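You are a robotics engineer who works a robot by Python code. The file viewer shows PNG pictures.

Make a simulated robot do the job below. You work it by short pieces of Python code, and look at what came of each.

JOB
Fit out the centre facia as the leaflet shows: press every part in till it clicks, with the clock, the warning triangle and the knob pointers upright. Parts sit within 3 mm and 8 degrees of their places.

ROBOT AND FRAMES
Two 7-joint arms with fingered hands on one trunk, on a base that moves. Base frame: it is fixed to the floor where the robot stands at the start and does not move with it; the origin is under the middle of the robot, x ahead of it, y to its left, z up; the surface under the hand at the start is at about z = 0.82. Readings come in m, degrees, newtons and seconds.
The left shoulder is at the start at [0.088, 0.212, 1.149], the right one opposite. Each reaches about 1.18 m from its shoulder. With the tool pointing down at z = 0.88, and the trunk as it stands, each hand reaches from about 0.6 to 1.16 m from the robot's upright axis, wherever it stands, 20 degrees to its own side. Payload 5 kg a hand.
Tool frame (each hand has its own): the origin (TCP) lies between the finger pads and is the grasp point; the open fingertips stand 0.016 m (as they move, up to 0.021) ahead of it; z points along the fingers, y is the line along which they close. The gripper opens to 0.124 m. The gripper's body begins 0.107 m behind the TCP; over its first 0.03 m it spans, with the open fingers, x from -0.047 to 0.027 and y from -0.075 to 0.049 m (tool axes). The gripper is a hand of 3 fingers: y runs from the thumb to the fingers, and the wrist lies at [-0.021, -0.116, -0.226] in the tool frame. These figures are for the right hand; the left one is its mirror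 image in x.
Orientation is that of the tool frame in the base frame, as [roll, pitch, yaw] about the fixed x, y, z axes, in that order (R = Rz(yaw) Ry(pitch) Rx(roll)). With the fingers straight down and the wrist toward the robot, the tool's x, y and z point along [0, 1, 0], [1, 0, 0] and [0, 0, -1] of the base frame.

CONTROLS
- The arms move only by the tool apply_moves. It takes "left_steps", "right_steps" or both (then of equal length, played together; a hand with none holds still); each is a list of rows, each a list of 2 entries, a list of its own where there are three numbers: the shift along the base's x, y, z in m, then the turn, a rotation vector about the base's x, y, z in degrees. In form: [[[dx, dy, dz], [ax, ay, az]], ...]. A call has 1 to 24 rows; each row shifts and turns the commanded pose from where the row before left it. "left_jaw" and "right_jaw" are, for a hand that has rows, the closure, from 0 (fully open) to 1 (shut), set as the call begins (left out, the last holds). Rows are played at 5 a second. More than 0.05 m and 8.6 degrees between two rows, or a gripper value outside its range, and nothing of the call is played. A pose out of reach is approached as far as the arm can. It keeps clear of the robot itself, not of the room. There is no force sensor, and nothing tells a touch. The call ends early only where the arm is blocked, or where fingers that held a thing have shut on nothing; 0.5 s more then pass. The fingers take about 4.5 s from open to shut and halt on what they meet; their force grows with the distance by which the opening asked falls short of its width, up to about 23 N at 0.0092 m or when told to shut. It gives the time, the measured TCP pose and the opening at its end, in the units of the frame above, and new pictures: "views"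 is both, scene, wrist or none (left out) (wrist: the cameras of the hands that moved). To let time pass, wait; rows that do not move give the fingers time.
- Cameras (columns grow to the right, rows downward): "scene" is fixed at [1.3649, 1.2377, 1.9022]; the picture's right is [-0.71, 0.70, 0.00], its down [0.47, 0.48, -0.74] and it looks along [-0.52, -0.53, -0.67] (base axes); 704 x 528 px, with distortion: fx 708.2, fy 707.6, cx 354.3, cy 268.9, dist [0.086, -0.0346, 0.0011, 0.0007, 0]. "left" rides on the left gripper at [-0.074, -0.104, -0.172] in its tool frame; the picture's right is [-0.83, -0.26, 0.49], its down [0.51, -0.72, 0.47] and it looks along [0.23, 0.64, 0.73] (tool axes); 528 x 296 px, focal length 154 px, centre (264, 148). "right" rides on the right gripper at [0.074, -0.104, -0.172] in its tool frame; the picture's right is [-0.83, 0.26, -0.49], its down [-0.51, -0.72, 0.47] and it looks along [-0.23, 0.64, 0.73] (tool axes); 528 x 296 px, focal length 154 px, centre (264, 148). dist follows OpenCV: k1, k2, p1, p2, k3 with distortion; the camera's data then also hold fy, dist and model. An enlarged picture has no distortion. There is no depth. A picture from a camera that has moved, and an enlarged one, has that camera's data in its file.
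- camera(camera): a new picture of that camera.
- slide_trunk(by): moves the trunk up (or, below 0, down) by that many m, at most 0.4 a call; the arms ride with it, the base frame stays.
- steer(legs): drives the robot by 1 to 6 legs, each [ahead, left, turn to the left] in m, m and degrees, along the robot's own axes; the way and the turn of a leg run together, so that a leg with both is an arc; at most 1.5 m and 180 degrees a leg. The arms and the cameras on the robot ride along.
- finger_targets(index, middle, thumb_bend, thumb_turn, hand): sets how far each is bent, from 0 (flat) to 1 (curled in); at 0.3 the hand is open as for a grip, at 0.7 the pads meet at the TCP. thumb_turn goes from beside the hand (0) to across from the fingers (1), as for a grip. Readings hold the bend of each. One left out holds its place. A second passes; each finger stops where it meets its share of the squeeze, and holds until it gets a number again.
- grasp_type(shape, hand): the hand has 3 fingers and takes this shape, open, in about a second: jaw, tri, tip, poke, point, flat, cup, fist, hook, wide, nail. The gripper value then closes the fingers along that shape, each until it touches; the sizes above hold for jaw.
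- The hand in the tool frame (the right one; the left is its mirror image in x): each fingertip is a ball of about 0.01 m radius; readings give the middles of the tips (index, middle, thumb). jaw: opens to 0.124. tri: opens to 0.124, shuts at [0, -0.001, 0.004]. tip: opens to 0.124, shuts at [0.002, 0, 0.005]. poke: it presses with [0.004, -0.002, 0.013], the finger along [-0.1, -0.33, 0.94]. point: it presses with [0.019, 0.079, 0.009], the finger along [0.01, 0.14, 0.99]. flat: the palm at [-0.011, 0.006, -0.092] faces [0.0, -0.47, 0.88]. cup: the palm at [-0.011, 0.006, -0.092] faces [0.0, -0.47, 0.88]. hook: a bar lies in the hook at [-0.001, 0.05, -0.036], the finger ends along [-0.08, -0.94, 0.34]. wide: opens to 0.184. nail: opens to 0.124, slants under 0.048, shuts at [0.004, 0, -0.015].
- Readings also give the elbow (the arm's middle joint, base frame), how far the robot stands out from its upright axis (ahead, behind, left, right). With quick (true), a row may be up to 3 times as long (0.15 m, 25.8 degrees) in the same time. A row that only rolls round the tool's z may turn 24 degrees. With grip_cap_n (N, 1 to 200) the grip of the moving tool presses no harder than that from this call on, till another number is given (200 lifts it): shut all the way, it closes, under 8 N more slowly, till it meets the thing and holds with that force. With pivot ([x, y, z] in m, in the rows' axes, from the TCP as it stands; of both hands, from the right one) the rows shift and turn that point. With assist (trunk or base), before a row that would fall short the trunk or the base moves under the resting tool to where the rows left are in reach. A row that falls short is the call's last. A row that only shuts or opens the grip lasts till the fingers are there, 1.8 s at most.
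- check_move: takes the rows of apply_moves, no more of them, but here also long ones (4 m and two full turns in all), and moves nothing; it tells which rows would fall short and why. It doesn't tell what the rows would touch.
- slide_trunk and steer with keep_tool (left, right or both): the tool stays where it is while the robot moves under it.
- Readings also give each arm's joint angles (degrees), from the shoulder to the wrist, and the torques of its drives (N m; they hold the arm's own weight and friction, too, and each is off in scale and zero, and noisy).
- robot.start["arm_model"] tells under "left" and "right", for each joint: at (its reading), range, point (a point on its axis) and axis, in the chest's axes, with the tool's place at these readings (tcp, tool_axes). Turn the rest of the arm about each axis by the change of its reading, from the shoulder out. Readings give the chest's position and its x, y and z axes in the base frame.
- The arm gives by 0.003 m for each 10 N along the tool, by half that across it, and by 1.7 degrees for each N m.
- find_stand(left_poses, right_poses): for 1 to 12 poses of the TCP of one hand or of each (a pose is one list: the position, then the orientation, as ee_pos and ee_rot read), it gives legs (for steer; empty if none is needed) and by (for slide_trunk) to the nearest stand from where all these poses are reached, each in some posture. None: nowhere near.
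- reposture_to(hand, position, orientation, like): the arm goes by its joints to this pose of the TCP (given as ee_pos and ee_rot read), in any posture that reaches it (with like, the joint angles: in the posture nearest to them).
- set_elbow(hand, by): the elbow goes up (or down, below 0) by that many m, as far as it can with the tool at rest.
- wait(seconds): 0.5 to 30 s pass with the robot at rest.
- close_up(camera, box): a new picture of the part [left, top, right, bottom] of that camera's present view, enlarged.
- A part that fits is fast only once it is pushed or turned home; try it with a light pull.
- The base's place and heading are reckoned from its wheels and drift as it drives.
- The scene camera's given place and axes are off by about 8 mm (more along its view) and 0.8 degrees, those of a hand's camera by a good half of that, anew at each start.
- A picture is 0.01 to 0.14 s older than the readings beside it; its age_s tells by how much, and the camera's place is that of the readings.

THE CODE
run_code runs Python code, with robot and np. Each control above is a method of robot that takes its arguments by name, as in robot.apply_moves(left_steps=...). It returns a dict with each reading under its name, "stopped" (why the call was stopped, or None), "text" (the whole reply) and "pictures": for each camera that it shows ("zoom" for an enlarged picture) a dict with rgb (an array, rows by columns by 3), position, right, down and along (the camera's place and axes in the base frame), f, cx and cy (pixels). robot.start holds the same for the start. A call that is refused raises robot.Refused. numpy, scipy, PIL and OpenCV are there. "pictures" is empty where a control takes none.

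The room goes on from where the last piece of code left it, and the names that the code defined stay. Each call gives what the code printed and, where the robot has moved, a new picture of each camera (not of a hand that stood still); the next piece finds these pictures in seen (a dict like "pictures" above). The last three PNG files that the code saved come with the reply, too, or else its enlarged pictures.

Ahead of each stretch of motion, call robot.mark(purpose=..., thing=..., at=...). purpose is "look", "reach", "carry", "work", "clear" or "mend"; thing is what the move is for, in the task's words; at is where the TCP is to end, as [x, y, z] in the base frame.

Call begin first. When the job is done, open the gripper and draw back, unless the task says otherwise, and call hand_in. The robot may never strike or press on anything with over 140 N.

Request:
begin()

```text
The code runs in /workdir/runs/start0.
time_s: 0.0
left_ee_pos: [0.5463, 0.6156, 1.1428]
left_ee_rot: [-180.0, 0.0, 89.8]
left_opening: 0.1236
left_shape: jaw
left_bend: [0.3, 0.3, 0.3, 0.97]
left_fingertips: [[-0.0089, 0.0711, 0.0041], [0.0167, 0.0707, 0.0051], [0.0, -0.0717, 0.0021]]
left_joint angles: [31.3, 77.1, 43.6, 109.8, 81.9, -97.2, 10.8]
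left_joint torques: [14.11, 52.56, 14.2, 3.87, 0.39, 1.28, -0.57]
left_elbow: [0.1144, 0.6818, 1.0653]
right_ee_pos: [0.6852, 0.0984, 1.1109]
right_ee_rot: [180.0, 0.0, 90.0]
right_opening: 0.1235
right_shape: jaw
right_bend: [0.3, 0.3, 0.3, 0.97]
right_fingertips: [[0.0092, 0.0711, 0.0038], [-0.0158, 0.0716, 0.005], [0.0002, -0.0722, 0.002]]
right_joint angles: [116.8, 15.1, -59.0, 109.0, 52.3, -115.2, 73.4]
right_joint torques: [50.66, -1.45, 12.56, -0.34, -1.28, 0.25, 0.9]
right_elbow: [0.5547, -0.3071, 1.1151]
trunk travel left (down, up): [-0.341, 0.223]
robot x, y, heading: [-0.0004, 0.0005, 0.1]
stands out: [0.782, 0.286, 0.759, 0.389]
chest position: [0.0706, -0.0002, 1.1592]
chest axes: [[0.8385, 0.0, -0.5449], [0.0, 1.0, 0.0], [0.5449, 0.0, 0.8385]]
at 0 s; pictures: scene, right, left
```

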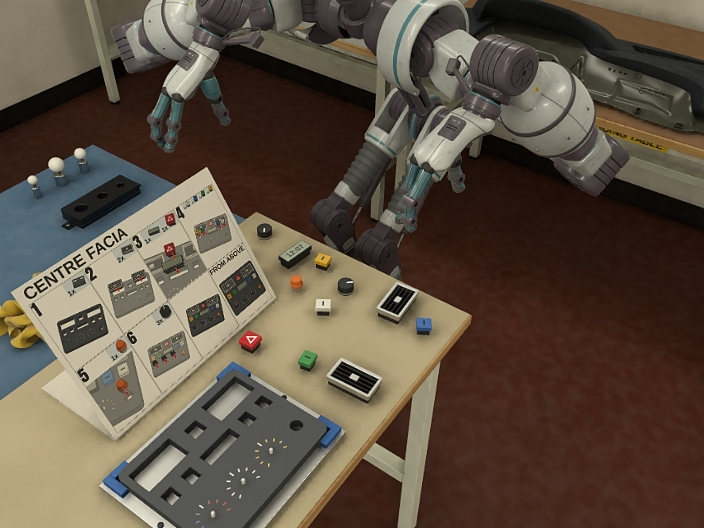

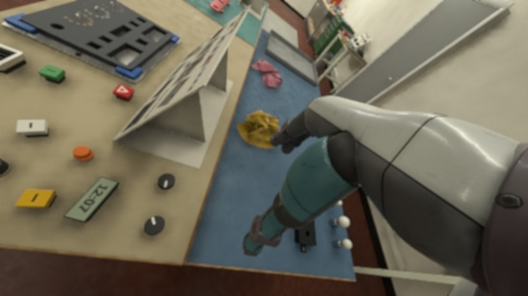

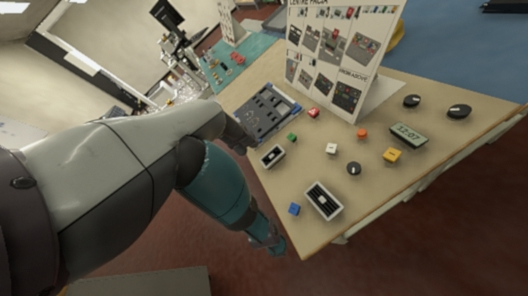

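```python
from PIL import Image
import os
def save(p,name):
    Image.fromarray(np.asarray(p['rgb']).astype(np.uint8)).save(name)
print(robot.start.keys())
print(robot.start['pictures']['scene'].keys())
for k,v in robot.start['pictures'].items():
    print(k,{a:b for a,b in v.items() if a!='rgb'})
r=robot.close_up(camera='scene',box=[0,160,290,450])
print(r['text']); z=r['pictures']['zoom']; print(z['rgb'].shape,{a:b for a,b in z.items() if a!='rgb'})
save(z,'a.png')
print(robot.start['arm_model'])
```

```text
dict_keys(['stopped', 'text', 'time_s', 'left_ee_pos', 'left_ee_rot', 'left_opening', 'left_shape', 'left_bend', 'left_fingertips', 'left_joint angles', 'left_joint torques', 'left_elbow', 'right_ee_pos', 'right_ee_rot', 'right_opening', 'right_shape', 'right_bend', 'right_fingertips', 'right_joint angles', 'right_joint torques', 'right_elbow', 'trunk travel left (down, up)', 'robot x, y, heading', 'stands out', 'chest position', 'chest axes', 'pictures', 'arm_model'])
dict_keys(['position', 'right', 'down', 'along', 'f', 'cx', 'cy', 'fy', 'dist', 'model', 'age_s', 'rgb'])
scene {'position': array([1.3649, 1.2377, 1.9022]), 'right': array([-0.7125,  0.7017,  0.    ]), 'down': array([ 0.4729,  0.4802, -0.7388]), 'along': array([-0.5184, -0.5264, -0.6739]), 'f': 708.2, 'cx': 354.3, 'cy': 268.9, 'fy': 707.6, 'dist': array([ 0.086 , -0.0346,  0.0011,  0.0007,  0.    ]), 'model': 'radial', 'age_s': 0.135}
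right {'position': array([0.5811, 0.172 , 1.2832]), 'right': array([ 0.2626, -0.8297,  0.4925]), 'down': array([-0.7214, -0.5078, -0.4709]), 'along': array([ 0.6408, -0.2317, -0.7319]), 'f': 153.8, 'cx': 264.0, 'cy': 148.0, 'age_s': 0.127}
left {'position': array([0.4418, 0.5424, 1.3153]), 'right': array([-0.2601, -0.8303, -0.493 ]), 'down': array([-0.7223,  0.5061, -0.4714]), 'along': array([ 0.6408,  0.2334, -0.7313]), 'f': 153.8, 'cx': 264.0, 'cy': 148.0, 'age_s': 0.121}
1.82 times; it has an f, cx and cy of its own
(525, 704, 3) {'position': array([1.3649, 1.2377, 1.9022]), 'right': array([-0.7125,  0.7017,  0.    ]), 'down': array([ 0.4729,  0.4802, -0.7388]), 'along': array([-0.5184, -0.5264, -0.6739]), 'f': 1286.8, 'cx': 653.3, 'cy': 197.6, 'age_s': 0.135}
{'left': {'at': [31.33, 77.15, 43.57, 109.77, 81.93, -97.25, 10.77], 'range': [[-66.0, 170.0], [-23.0, 147.0], [-147.0, 147.0], [2.0, 144.0], [-164.0, 164.0], [-115.0, 115.0], [-172.0, 172.0]], 'point': [[0.02, 0.1279, 0.0], [0.02, 0.2117, 0.0], [0.0366, 0.3517, -0.0273], [0.085, 0.6836, -0.0568], [0.1225, 0.6923, 0.0839], [0.1869, 0.6366, 0.3718], [0.2386, 0.6366, 0.353]], 'axis': [[0.0, -1.0, 0.0], [0.8542, 0.0, 0.52], [-0.1157, -0.9749, 0.19], [0.956, -0.1612, -0.245], [-0.2145, 0.1854, -0.959], [-0.0639, -0.9824, -0.1756], [-0.9398, 0.0, 0.3418]], 'slides': [False, False, False, False, False, False, False], 'tcp': [0.4069, 0.6152, 0.2458], 'tool_axes': [[0.0, 1.0, 0.0], [0.8385, 0.0, 0.5449], [0.5449, 0.0, -0.8385]]}, 'right': {'at': [116.76, 15.11, -59.01, 109.01, 52.32, -115.17, 73.41], 'range': [[-66.0, 170.0], [-23.0, 147.0], [-147.0, 147.0], [2.0, 144.0], [-164.0, 164.0], [-115.0, 115.0], [-172.0, 172.0]], 'point': [[0.02, -0.128, 0.0], [0.02, -0.2117, 0.0], [0.1437, -0.2491, 0.0624], [0.4312, -0.3067,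 0.2281], [0.4161, -0.1833, 0.3043], [0.3226, 0.0772, 0.4208], [0.3743, 0.0772, 0.402]], 'axis': [[0.0, -1.0, 0.0], [0.4503, 0.0, -0.8929], [0.862, -0.2607, 0.4347], [-0.5059, -0.4971, 0.705], [-0.3113, 0.8674, 0.3882], [0.3275, -0.2855, 0.9007], [0.9398, 0.0, -0.3417]], 'slides': [False, False, False, False, False, False, False], 'tcp': [0.5426, 0.0985, 0.2948], 'tool_axes': [[0.0, 1.0, 0.0], [0.8385, 0.0, 0.5449], [0.5449, 0.0, -0.8385]]}}
at 0 s; pictures: a.png
```

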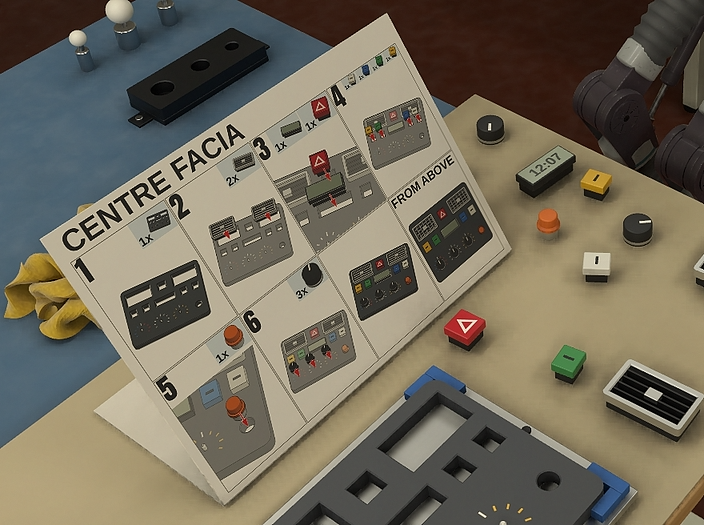

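```python
import cv2
def zoom(box,name,cam='scene'):
    r=robot.close_up(camera=cam,box=box); z=r['pictures']['zoom']; save(z,name); return z
z1=zoom([170,240,287,328],'a.png')
z2=zoom([130,180,247,268],'b.png')
z3=zoom([70,320,203,420],'c.png')
```

```text
at 0 s; pictures: a.png, b.png, c.png
```

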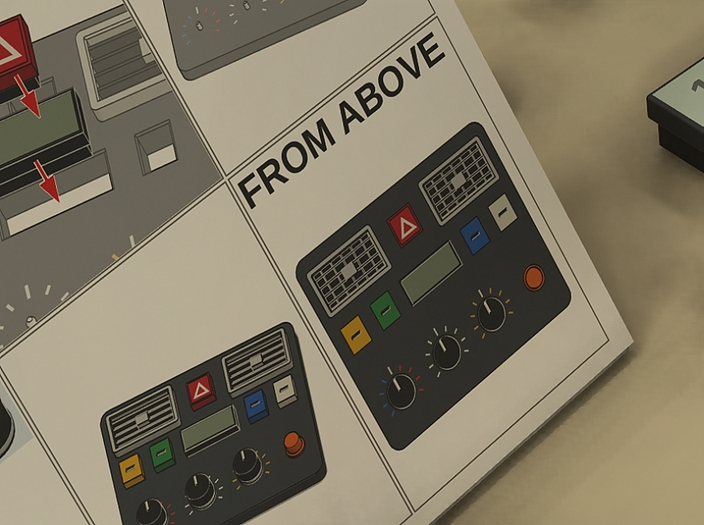

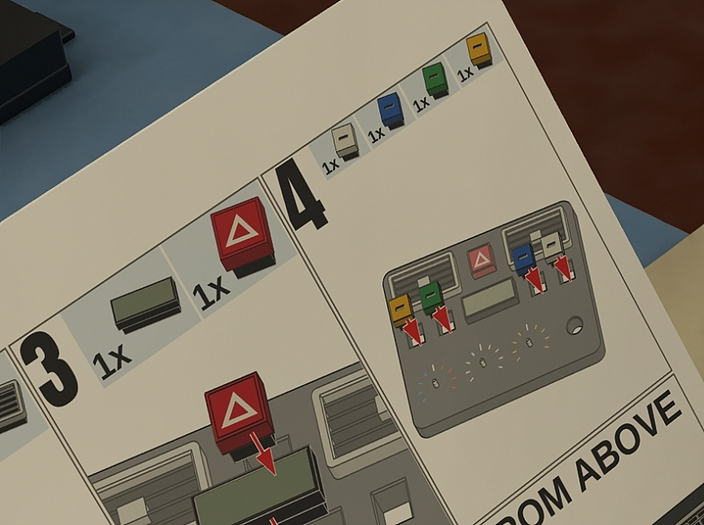

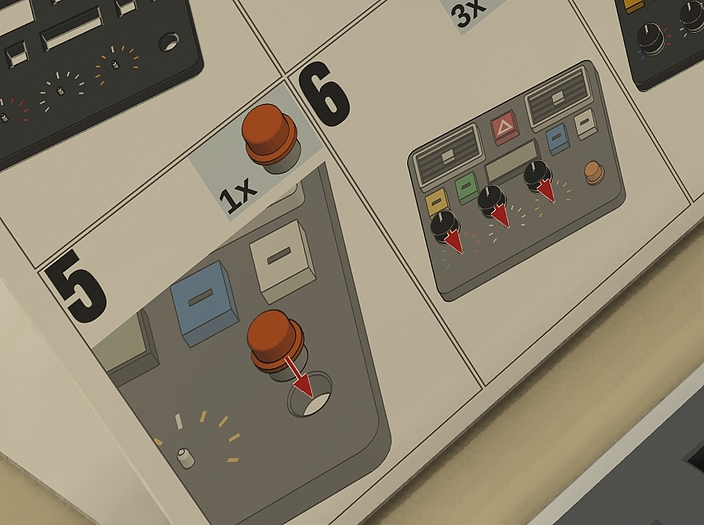

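```python
z1=zoom([90,345,350,528],'a.png')
z2=zoom([235,210,368,310],'b.png')
z3=zoom([290,275,470,410],'c.png')
```

```text
at 0 s; pictures: a.png, b.png, c.png
```

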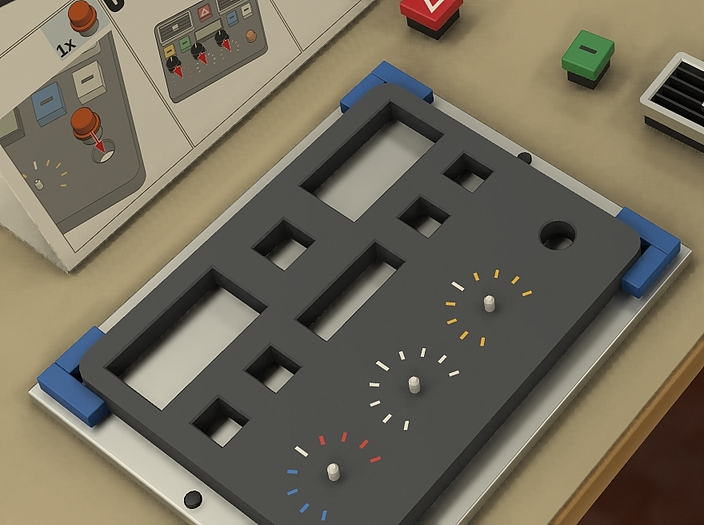

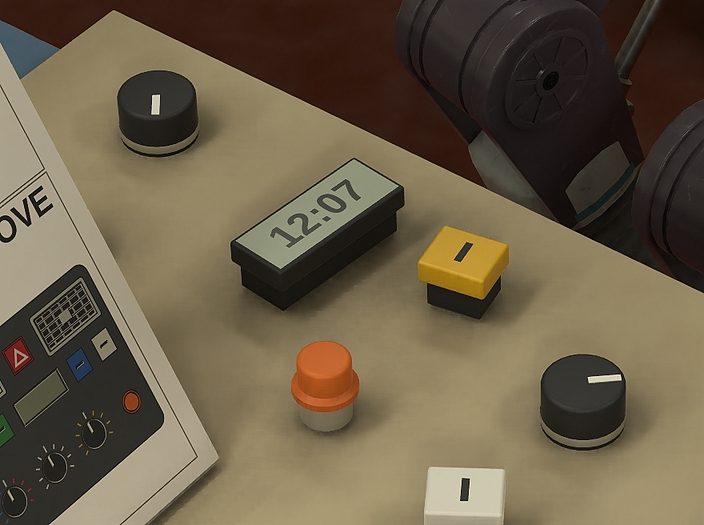

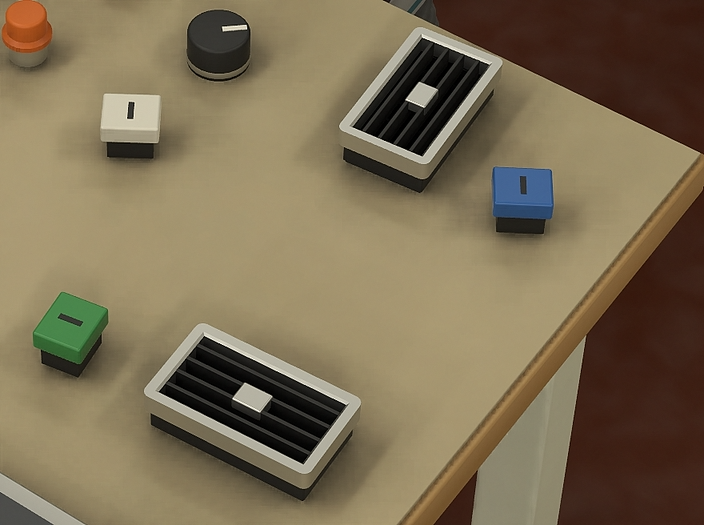

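```python
z1=zoom([20,230,180,360],'a.png')
z2=zoom([0,0,264,260],'b.png','right')
z3=zoom([220,60,490,240],'c.png','left')
```

```text
at 0 s; pictures: a.png, b.png, c.png
```

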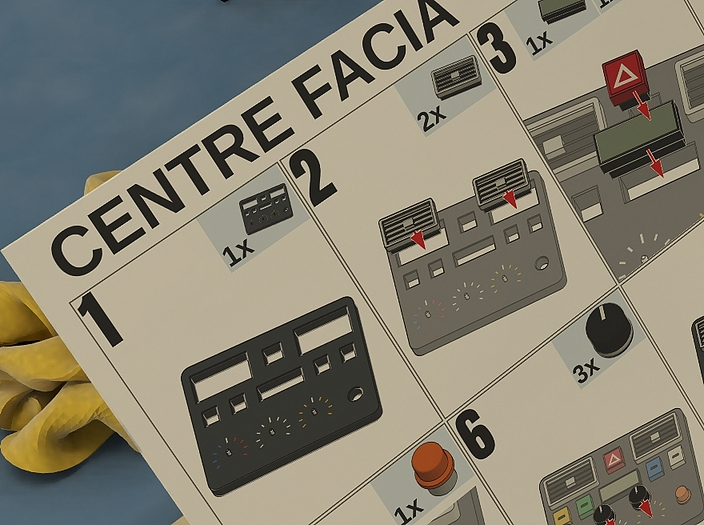

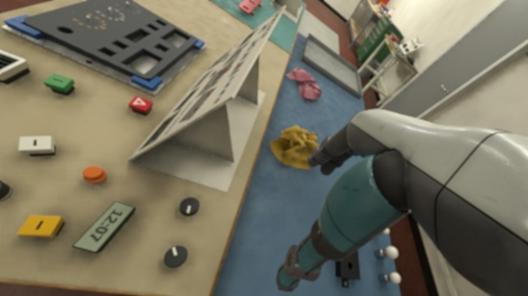

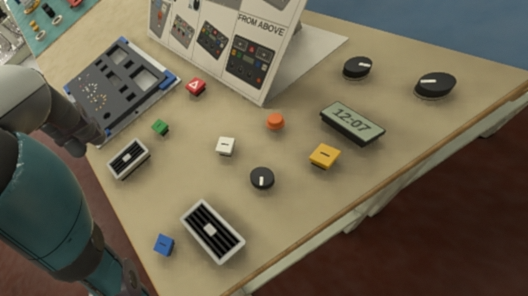

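```python
from scipy.spatial.transform import Rotation as Rot
def ray(p,u,v):
    if 'dist' in p:
        K=np.array([[p['f'],0,p['cx']],[0,p.get('fy',p['f']),p['cy']],[0,0,1]])
        x,y=cv2.undistortPoints(np.array([[[u,v]]],float),K,np.array(p['dist']))[0,0]
    else:
        x=(u-p['cx'])/p['f']; y=(v-p['cy'])/p.get('fy',p['f'])
    d=np.array(p['along'])+x*np.array(p['right'])+y*np.array(p['down'])
    return np.array(p['position']),d/np.linalg.norm(d)
def bp(p,u,v,z):
    o,d=ray(p,u,v); return o+d*(z-o[2])/d[2]
def proj(p,P):
    P=np.asarray(P,float); q=P-np.array(p['position'])
    x=q@np.array(p['right']); y=q@np.array(p['down']); w=q@np.array(p['along'])
    x=x/w;y=y/w
    if 'dist' in p:
        k1,k2,p1,p2,k3=p['dist']; r2=x*x+y*y; s=1+k1*r2+k2*r2*r2+k3*r2**3
        x,y=x*s+2*p1*x*y+p2*(r2+2*x*x), y*s+p1*(r2+2*y*y)+2*p2*x*y
    return np.stack([p['cx']+p['f']*x,p['cy']+p.get('fy',p['f'])*y],-1)
def tri(obs):
    A=np.zeros((3,3));b=np.zeros(3);R=[]
    for p,u,v in obs:
        o,d=ray(p,u,v);M=np.eye(3)-np.outer(d,d);A+=M;b+=M@o;R.append((o,M))
    X=np.linalg.solve(A,b); return X,[round(float(np.linalg.norm(M@(X-o))),4) for o,M in R]
def topdown(p,x0,x1,y0,y1,z,res,grid=0.05):
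    # picture up = +x, picture right = -y
    xs=np.arange(x1,x0,-res); ys=np.arange(y1,y0,-res)
    Y,X=np.meshgrid(ys,xs); P=np.stack([X,Y,np.full_like(X,z)],-1)
    uv=proj(p,P).astype(np.float32)
    im=cv2.remap(np.asarray(p['rgb']).astype(np.uint8),uv[...,0],uv[...,1],cv2.INTER_CUBIC)
    if grid:
        for gx in np.arange(np.ceil(x0/grid)*grid,x1,grid):
            r=int(round((x1-gx)/res)); im[min(r,im.shape[0]-1),::3]=(0,255,255); cv2.putText(im,'%.2f'%gx,(0,r),0,0.35,(255,255,0),1)
        for gy in np.arange(np.ceil(y0/grid)*grid,y1,grid):
            c=int(round((y1-gy)/res)); im[::3,min(c,im.shape[1]-1)]=(0,255,255); cv2.putText(im,'%.2f'%gy,(c,10),0,0.35,(255,255,0),1)
    return im
S0=robot.start['pictures']
zs=zoom([0,160,490,528],'a.png')
Image.fromarray(topdown(zs,0.3,1.25,-0.05,0.8,0.82,0.001)).save('a.png')
Image.fromarray(topdown(z3,0.3,1.25,-0.05,0.8,0.82,0.001)).save('b.png')
Image.fromarray(topdown(z2,0.3,1.25,-0.05,0.8,0.82,0.001)).save('c.png')
```

```text
at 0 s; pictures: a.png, b.png, c.png
```

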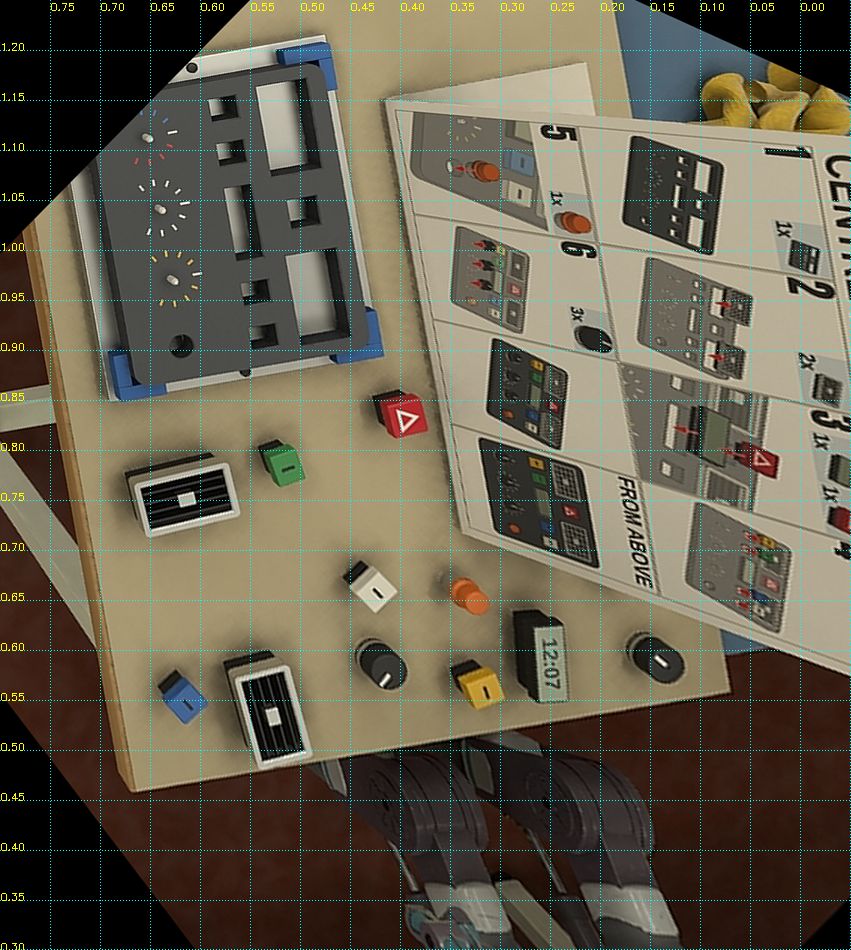

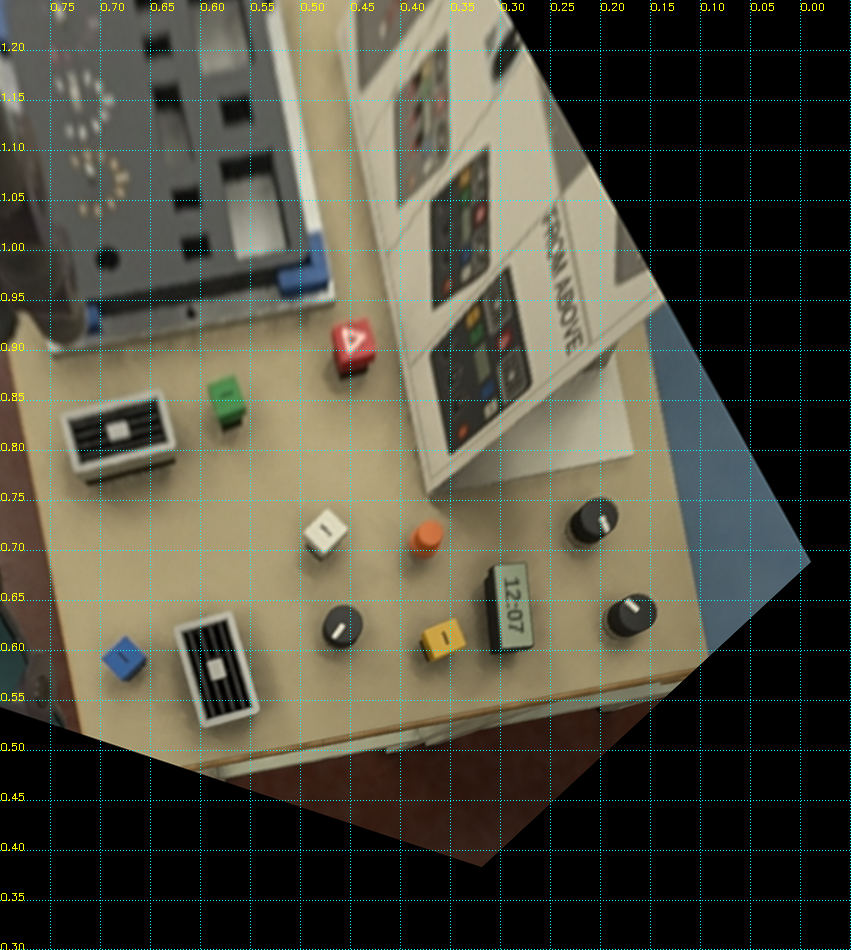

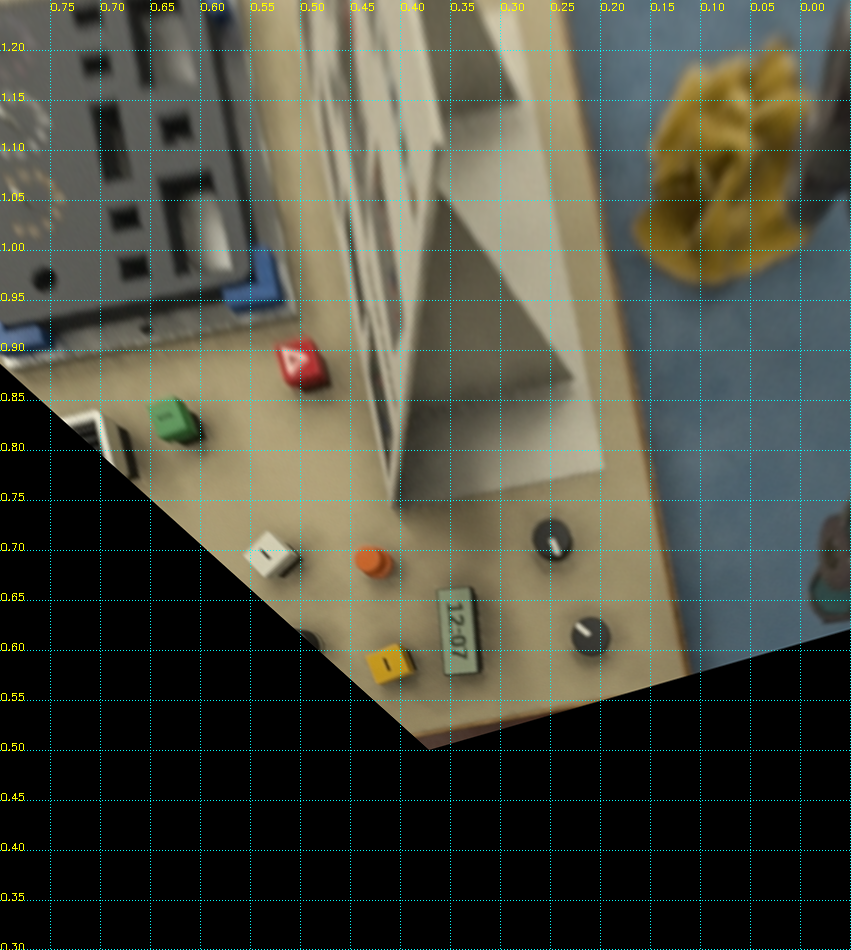

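```python
import time, pickle
def mosaic(cam,box,s):
    """high-res undistorted picture of box (in pixels of the normal view) at s times"""
    W,H=(704,528) if cam=='scene' else (528,296)
    f0,cx0,cy0=(708.2,354.3,268.9) if cam=='scene' else (153.8,264.,148.)
    tw,th=W/s,H/s
    l,t,r,b=box
    nx=max(1,int(np.ceil((r-l-tw)/(tw*0.92)))+1); ny=max(1,int(np.ceil((b-t-th)/(th*0.9)))+1)
    ow,oh=int((r-l)*s),int((b-t)*s)
    acc=np.zeros((oh,ow,3));wt=np.zeros((oh,ow))
    out=None
    for y in np.linspace(t,max(t,b-th),ny):
        for x in np.linspace(l,max(l,r-tw),nx):
            z=robot.close_up(camera=cam,box=[int(x),int(y),min(W,int(x)+int(round(tw))),min(H,int(y)+int(round(th)))])['pictures']['zoom']
            if out is None:
                out={k:z[k] for k in('position','right','down','along')}; out['f']=f0*s; out['cx']=(cx0-l)*s; out['cy']=(cy0-t)*s
            k=out['f']/z['f']
            M=np.array([[k,0,out['cx']-k*z['cx']],[0,k,out['cy']-k*z['cy']]])
            im=np.asarray(z['rgb']).astype(np.float32)
            h,w=im.shape[:2]
            wy=np.minimum(np.arange(h),np.arange(h)[::-1]);wx=np.minimum(np.arange(w),np.arange(w)[::-1])
            ww=np.clip(np.minimum.outer(wy,wx)-1,0,20).astype(np.float32)
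            a=cv2.warpAffine(im,M,(ow,oh),flags=cv2.INTER_CUBIC,borderMode=cv2.BORDER_REPLICATE);w2=cv2.warpAffine(ww,M,(ow,oh))
            acc+=a*w2[...,None];wt+=w2
    out['rgb']=np.clip(acc/np.maximum(wt,1e-6)[...,None],0,255).astype(np.uint8)
    out['cam']=cam
    return out
t=time.time()
L0=mosaic('left',[220,60,500,270],6); print(time.time()-t,L0['rgb'].shape)
save(L0,'a.png')
z=robot.close_up(camera='left',box=[380,110,468,159]); print(z['text'],{a:b for a,b in z['pictures']['zoom'].items() if a!='rgb'},z['pictures']['zoom']['rgb'].shape)
```

```text
11.545928716659546 (1260, 1680, 3)
6.00 times; it has an f, cx and cy of its own {'position': array([0.4418, 0.5424, 1.3153]), 'right': array([-0.2601, -0.8303, -0.493 ]), 'down': array([-0.7223,  0.5061, -0.4714]), 'along': array([ 0.6408,  0.2334, -0.7313]), 'f': 922.7, 'cx': -696.0, 'cy': 229.0, 'age_s': 0.121} (296, 528, 3)
at 0 s; pictures: a.png
```

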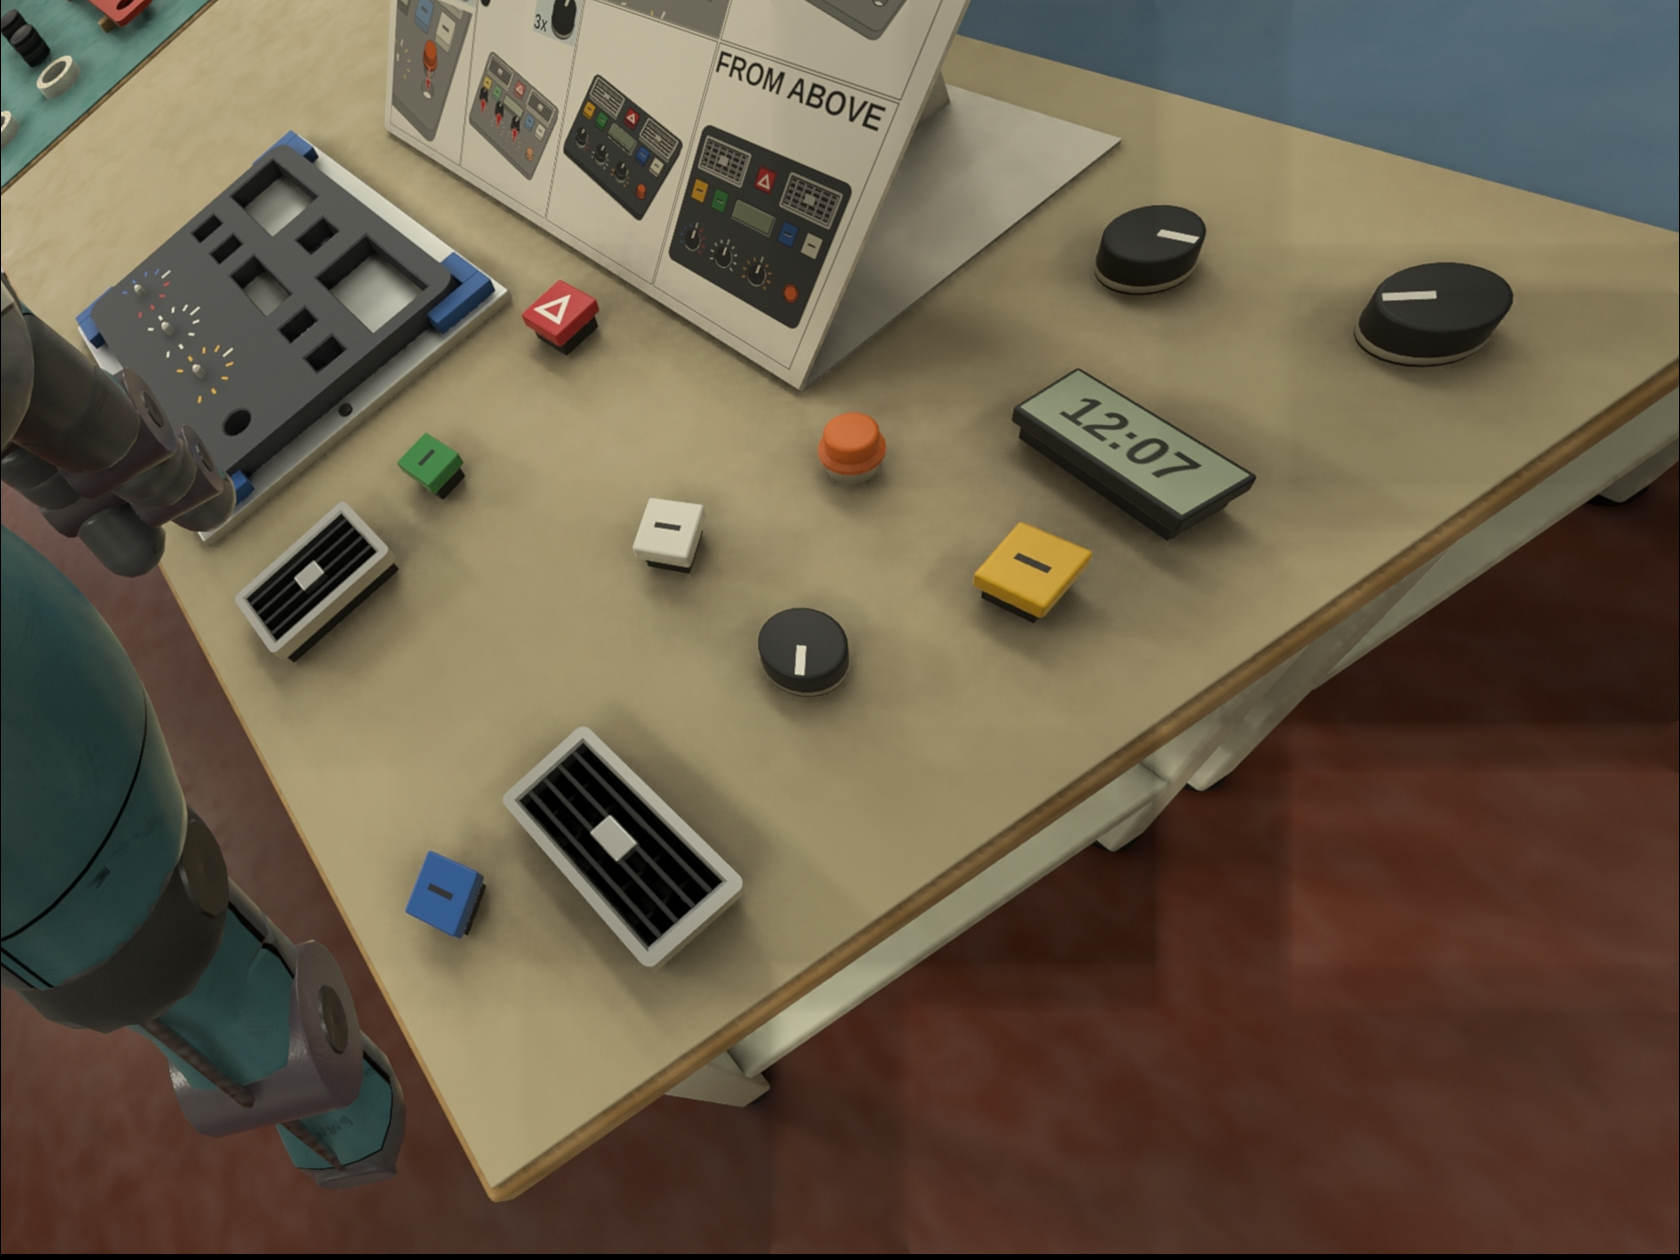

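```python
R0=mosaic('right',[0,0,290,280],6); save(R0,'a.png')
SA=mosaic('scene',[225,200,480,420],6); save(SA,'b.png')
SB=mosaic('scene',[90,345,360,528],6); save(SB,'c.png')
```

```text
at 0 s; pictures: a.png, b.png, c.png
```

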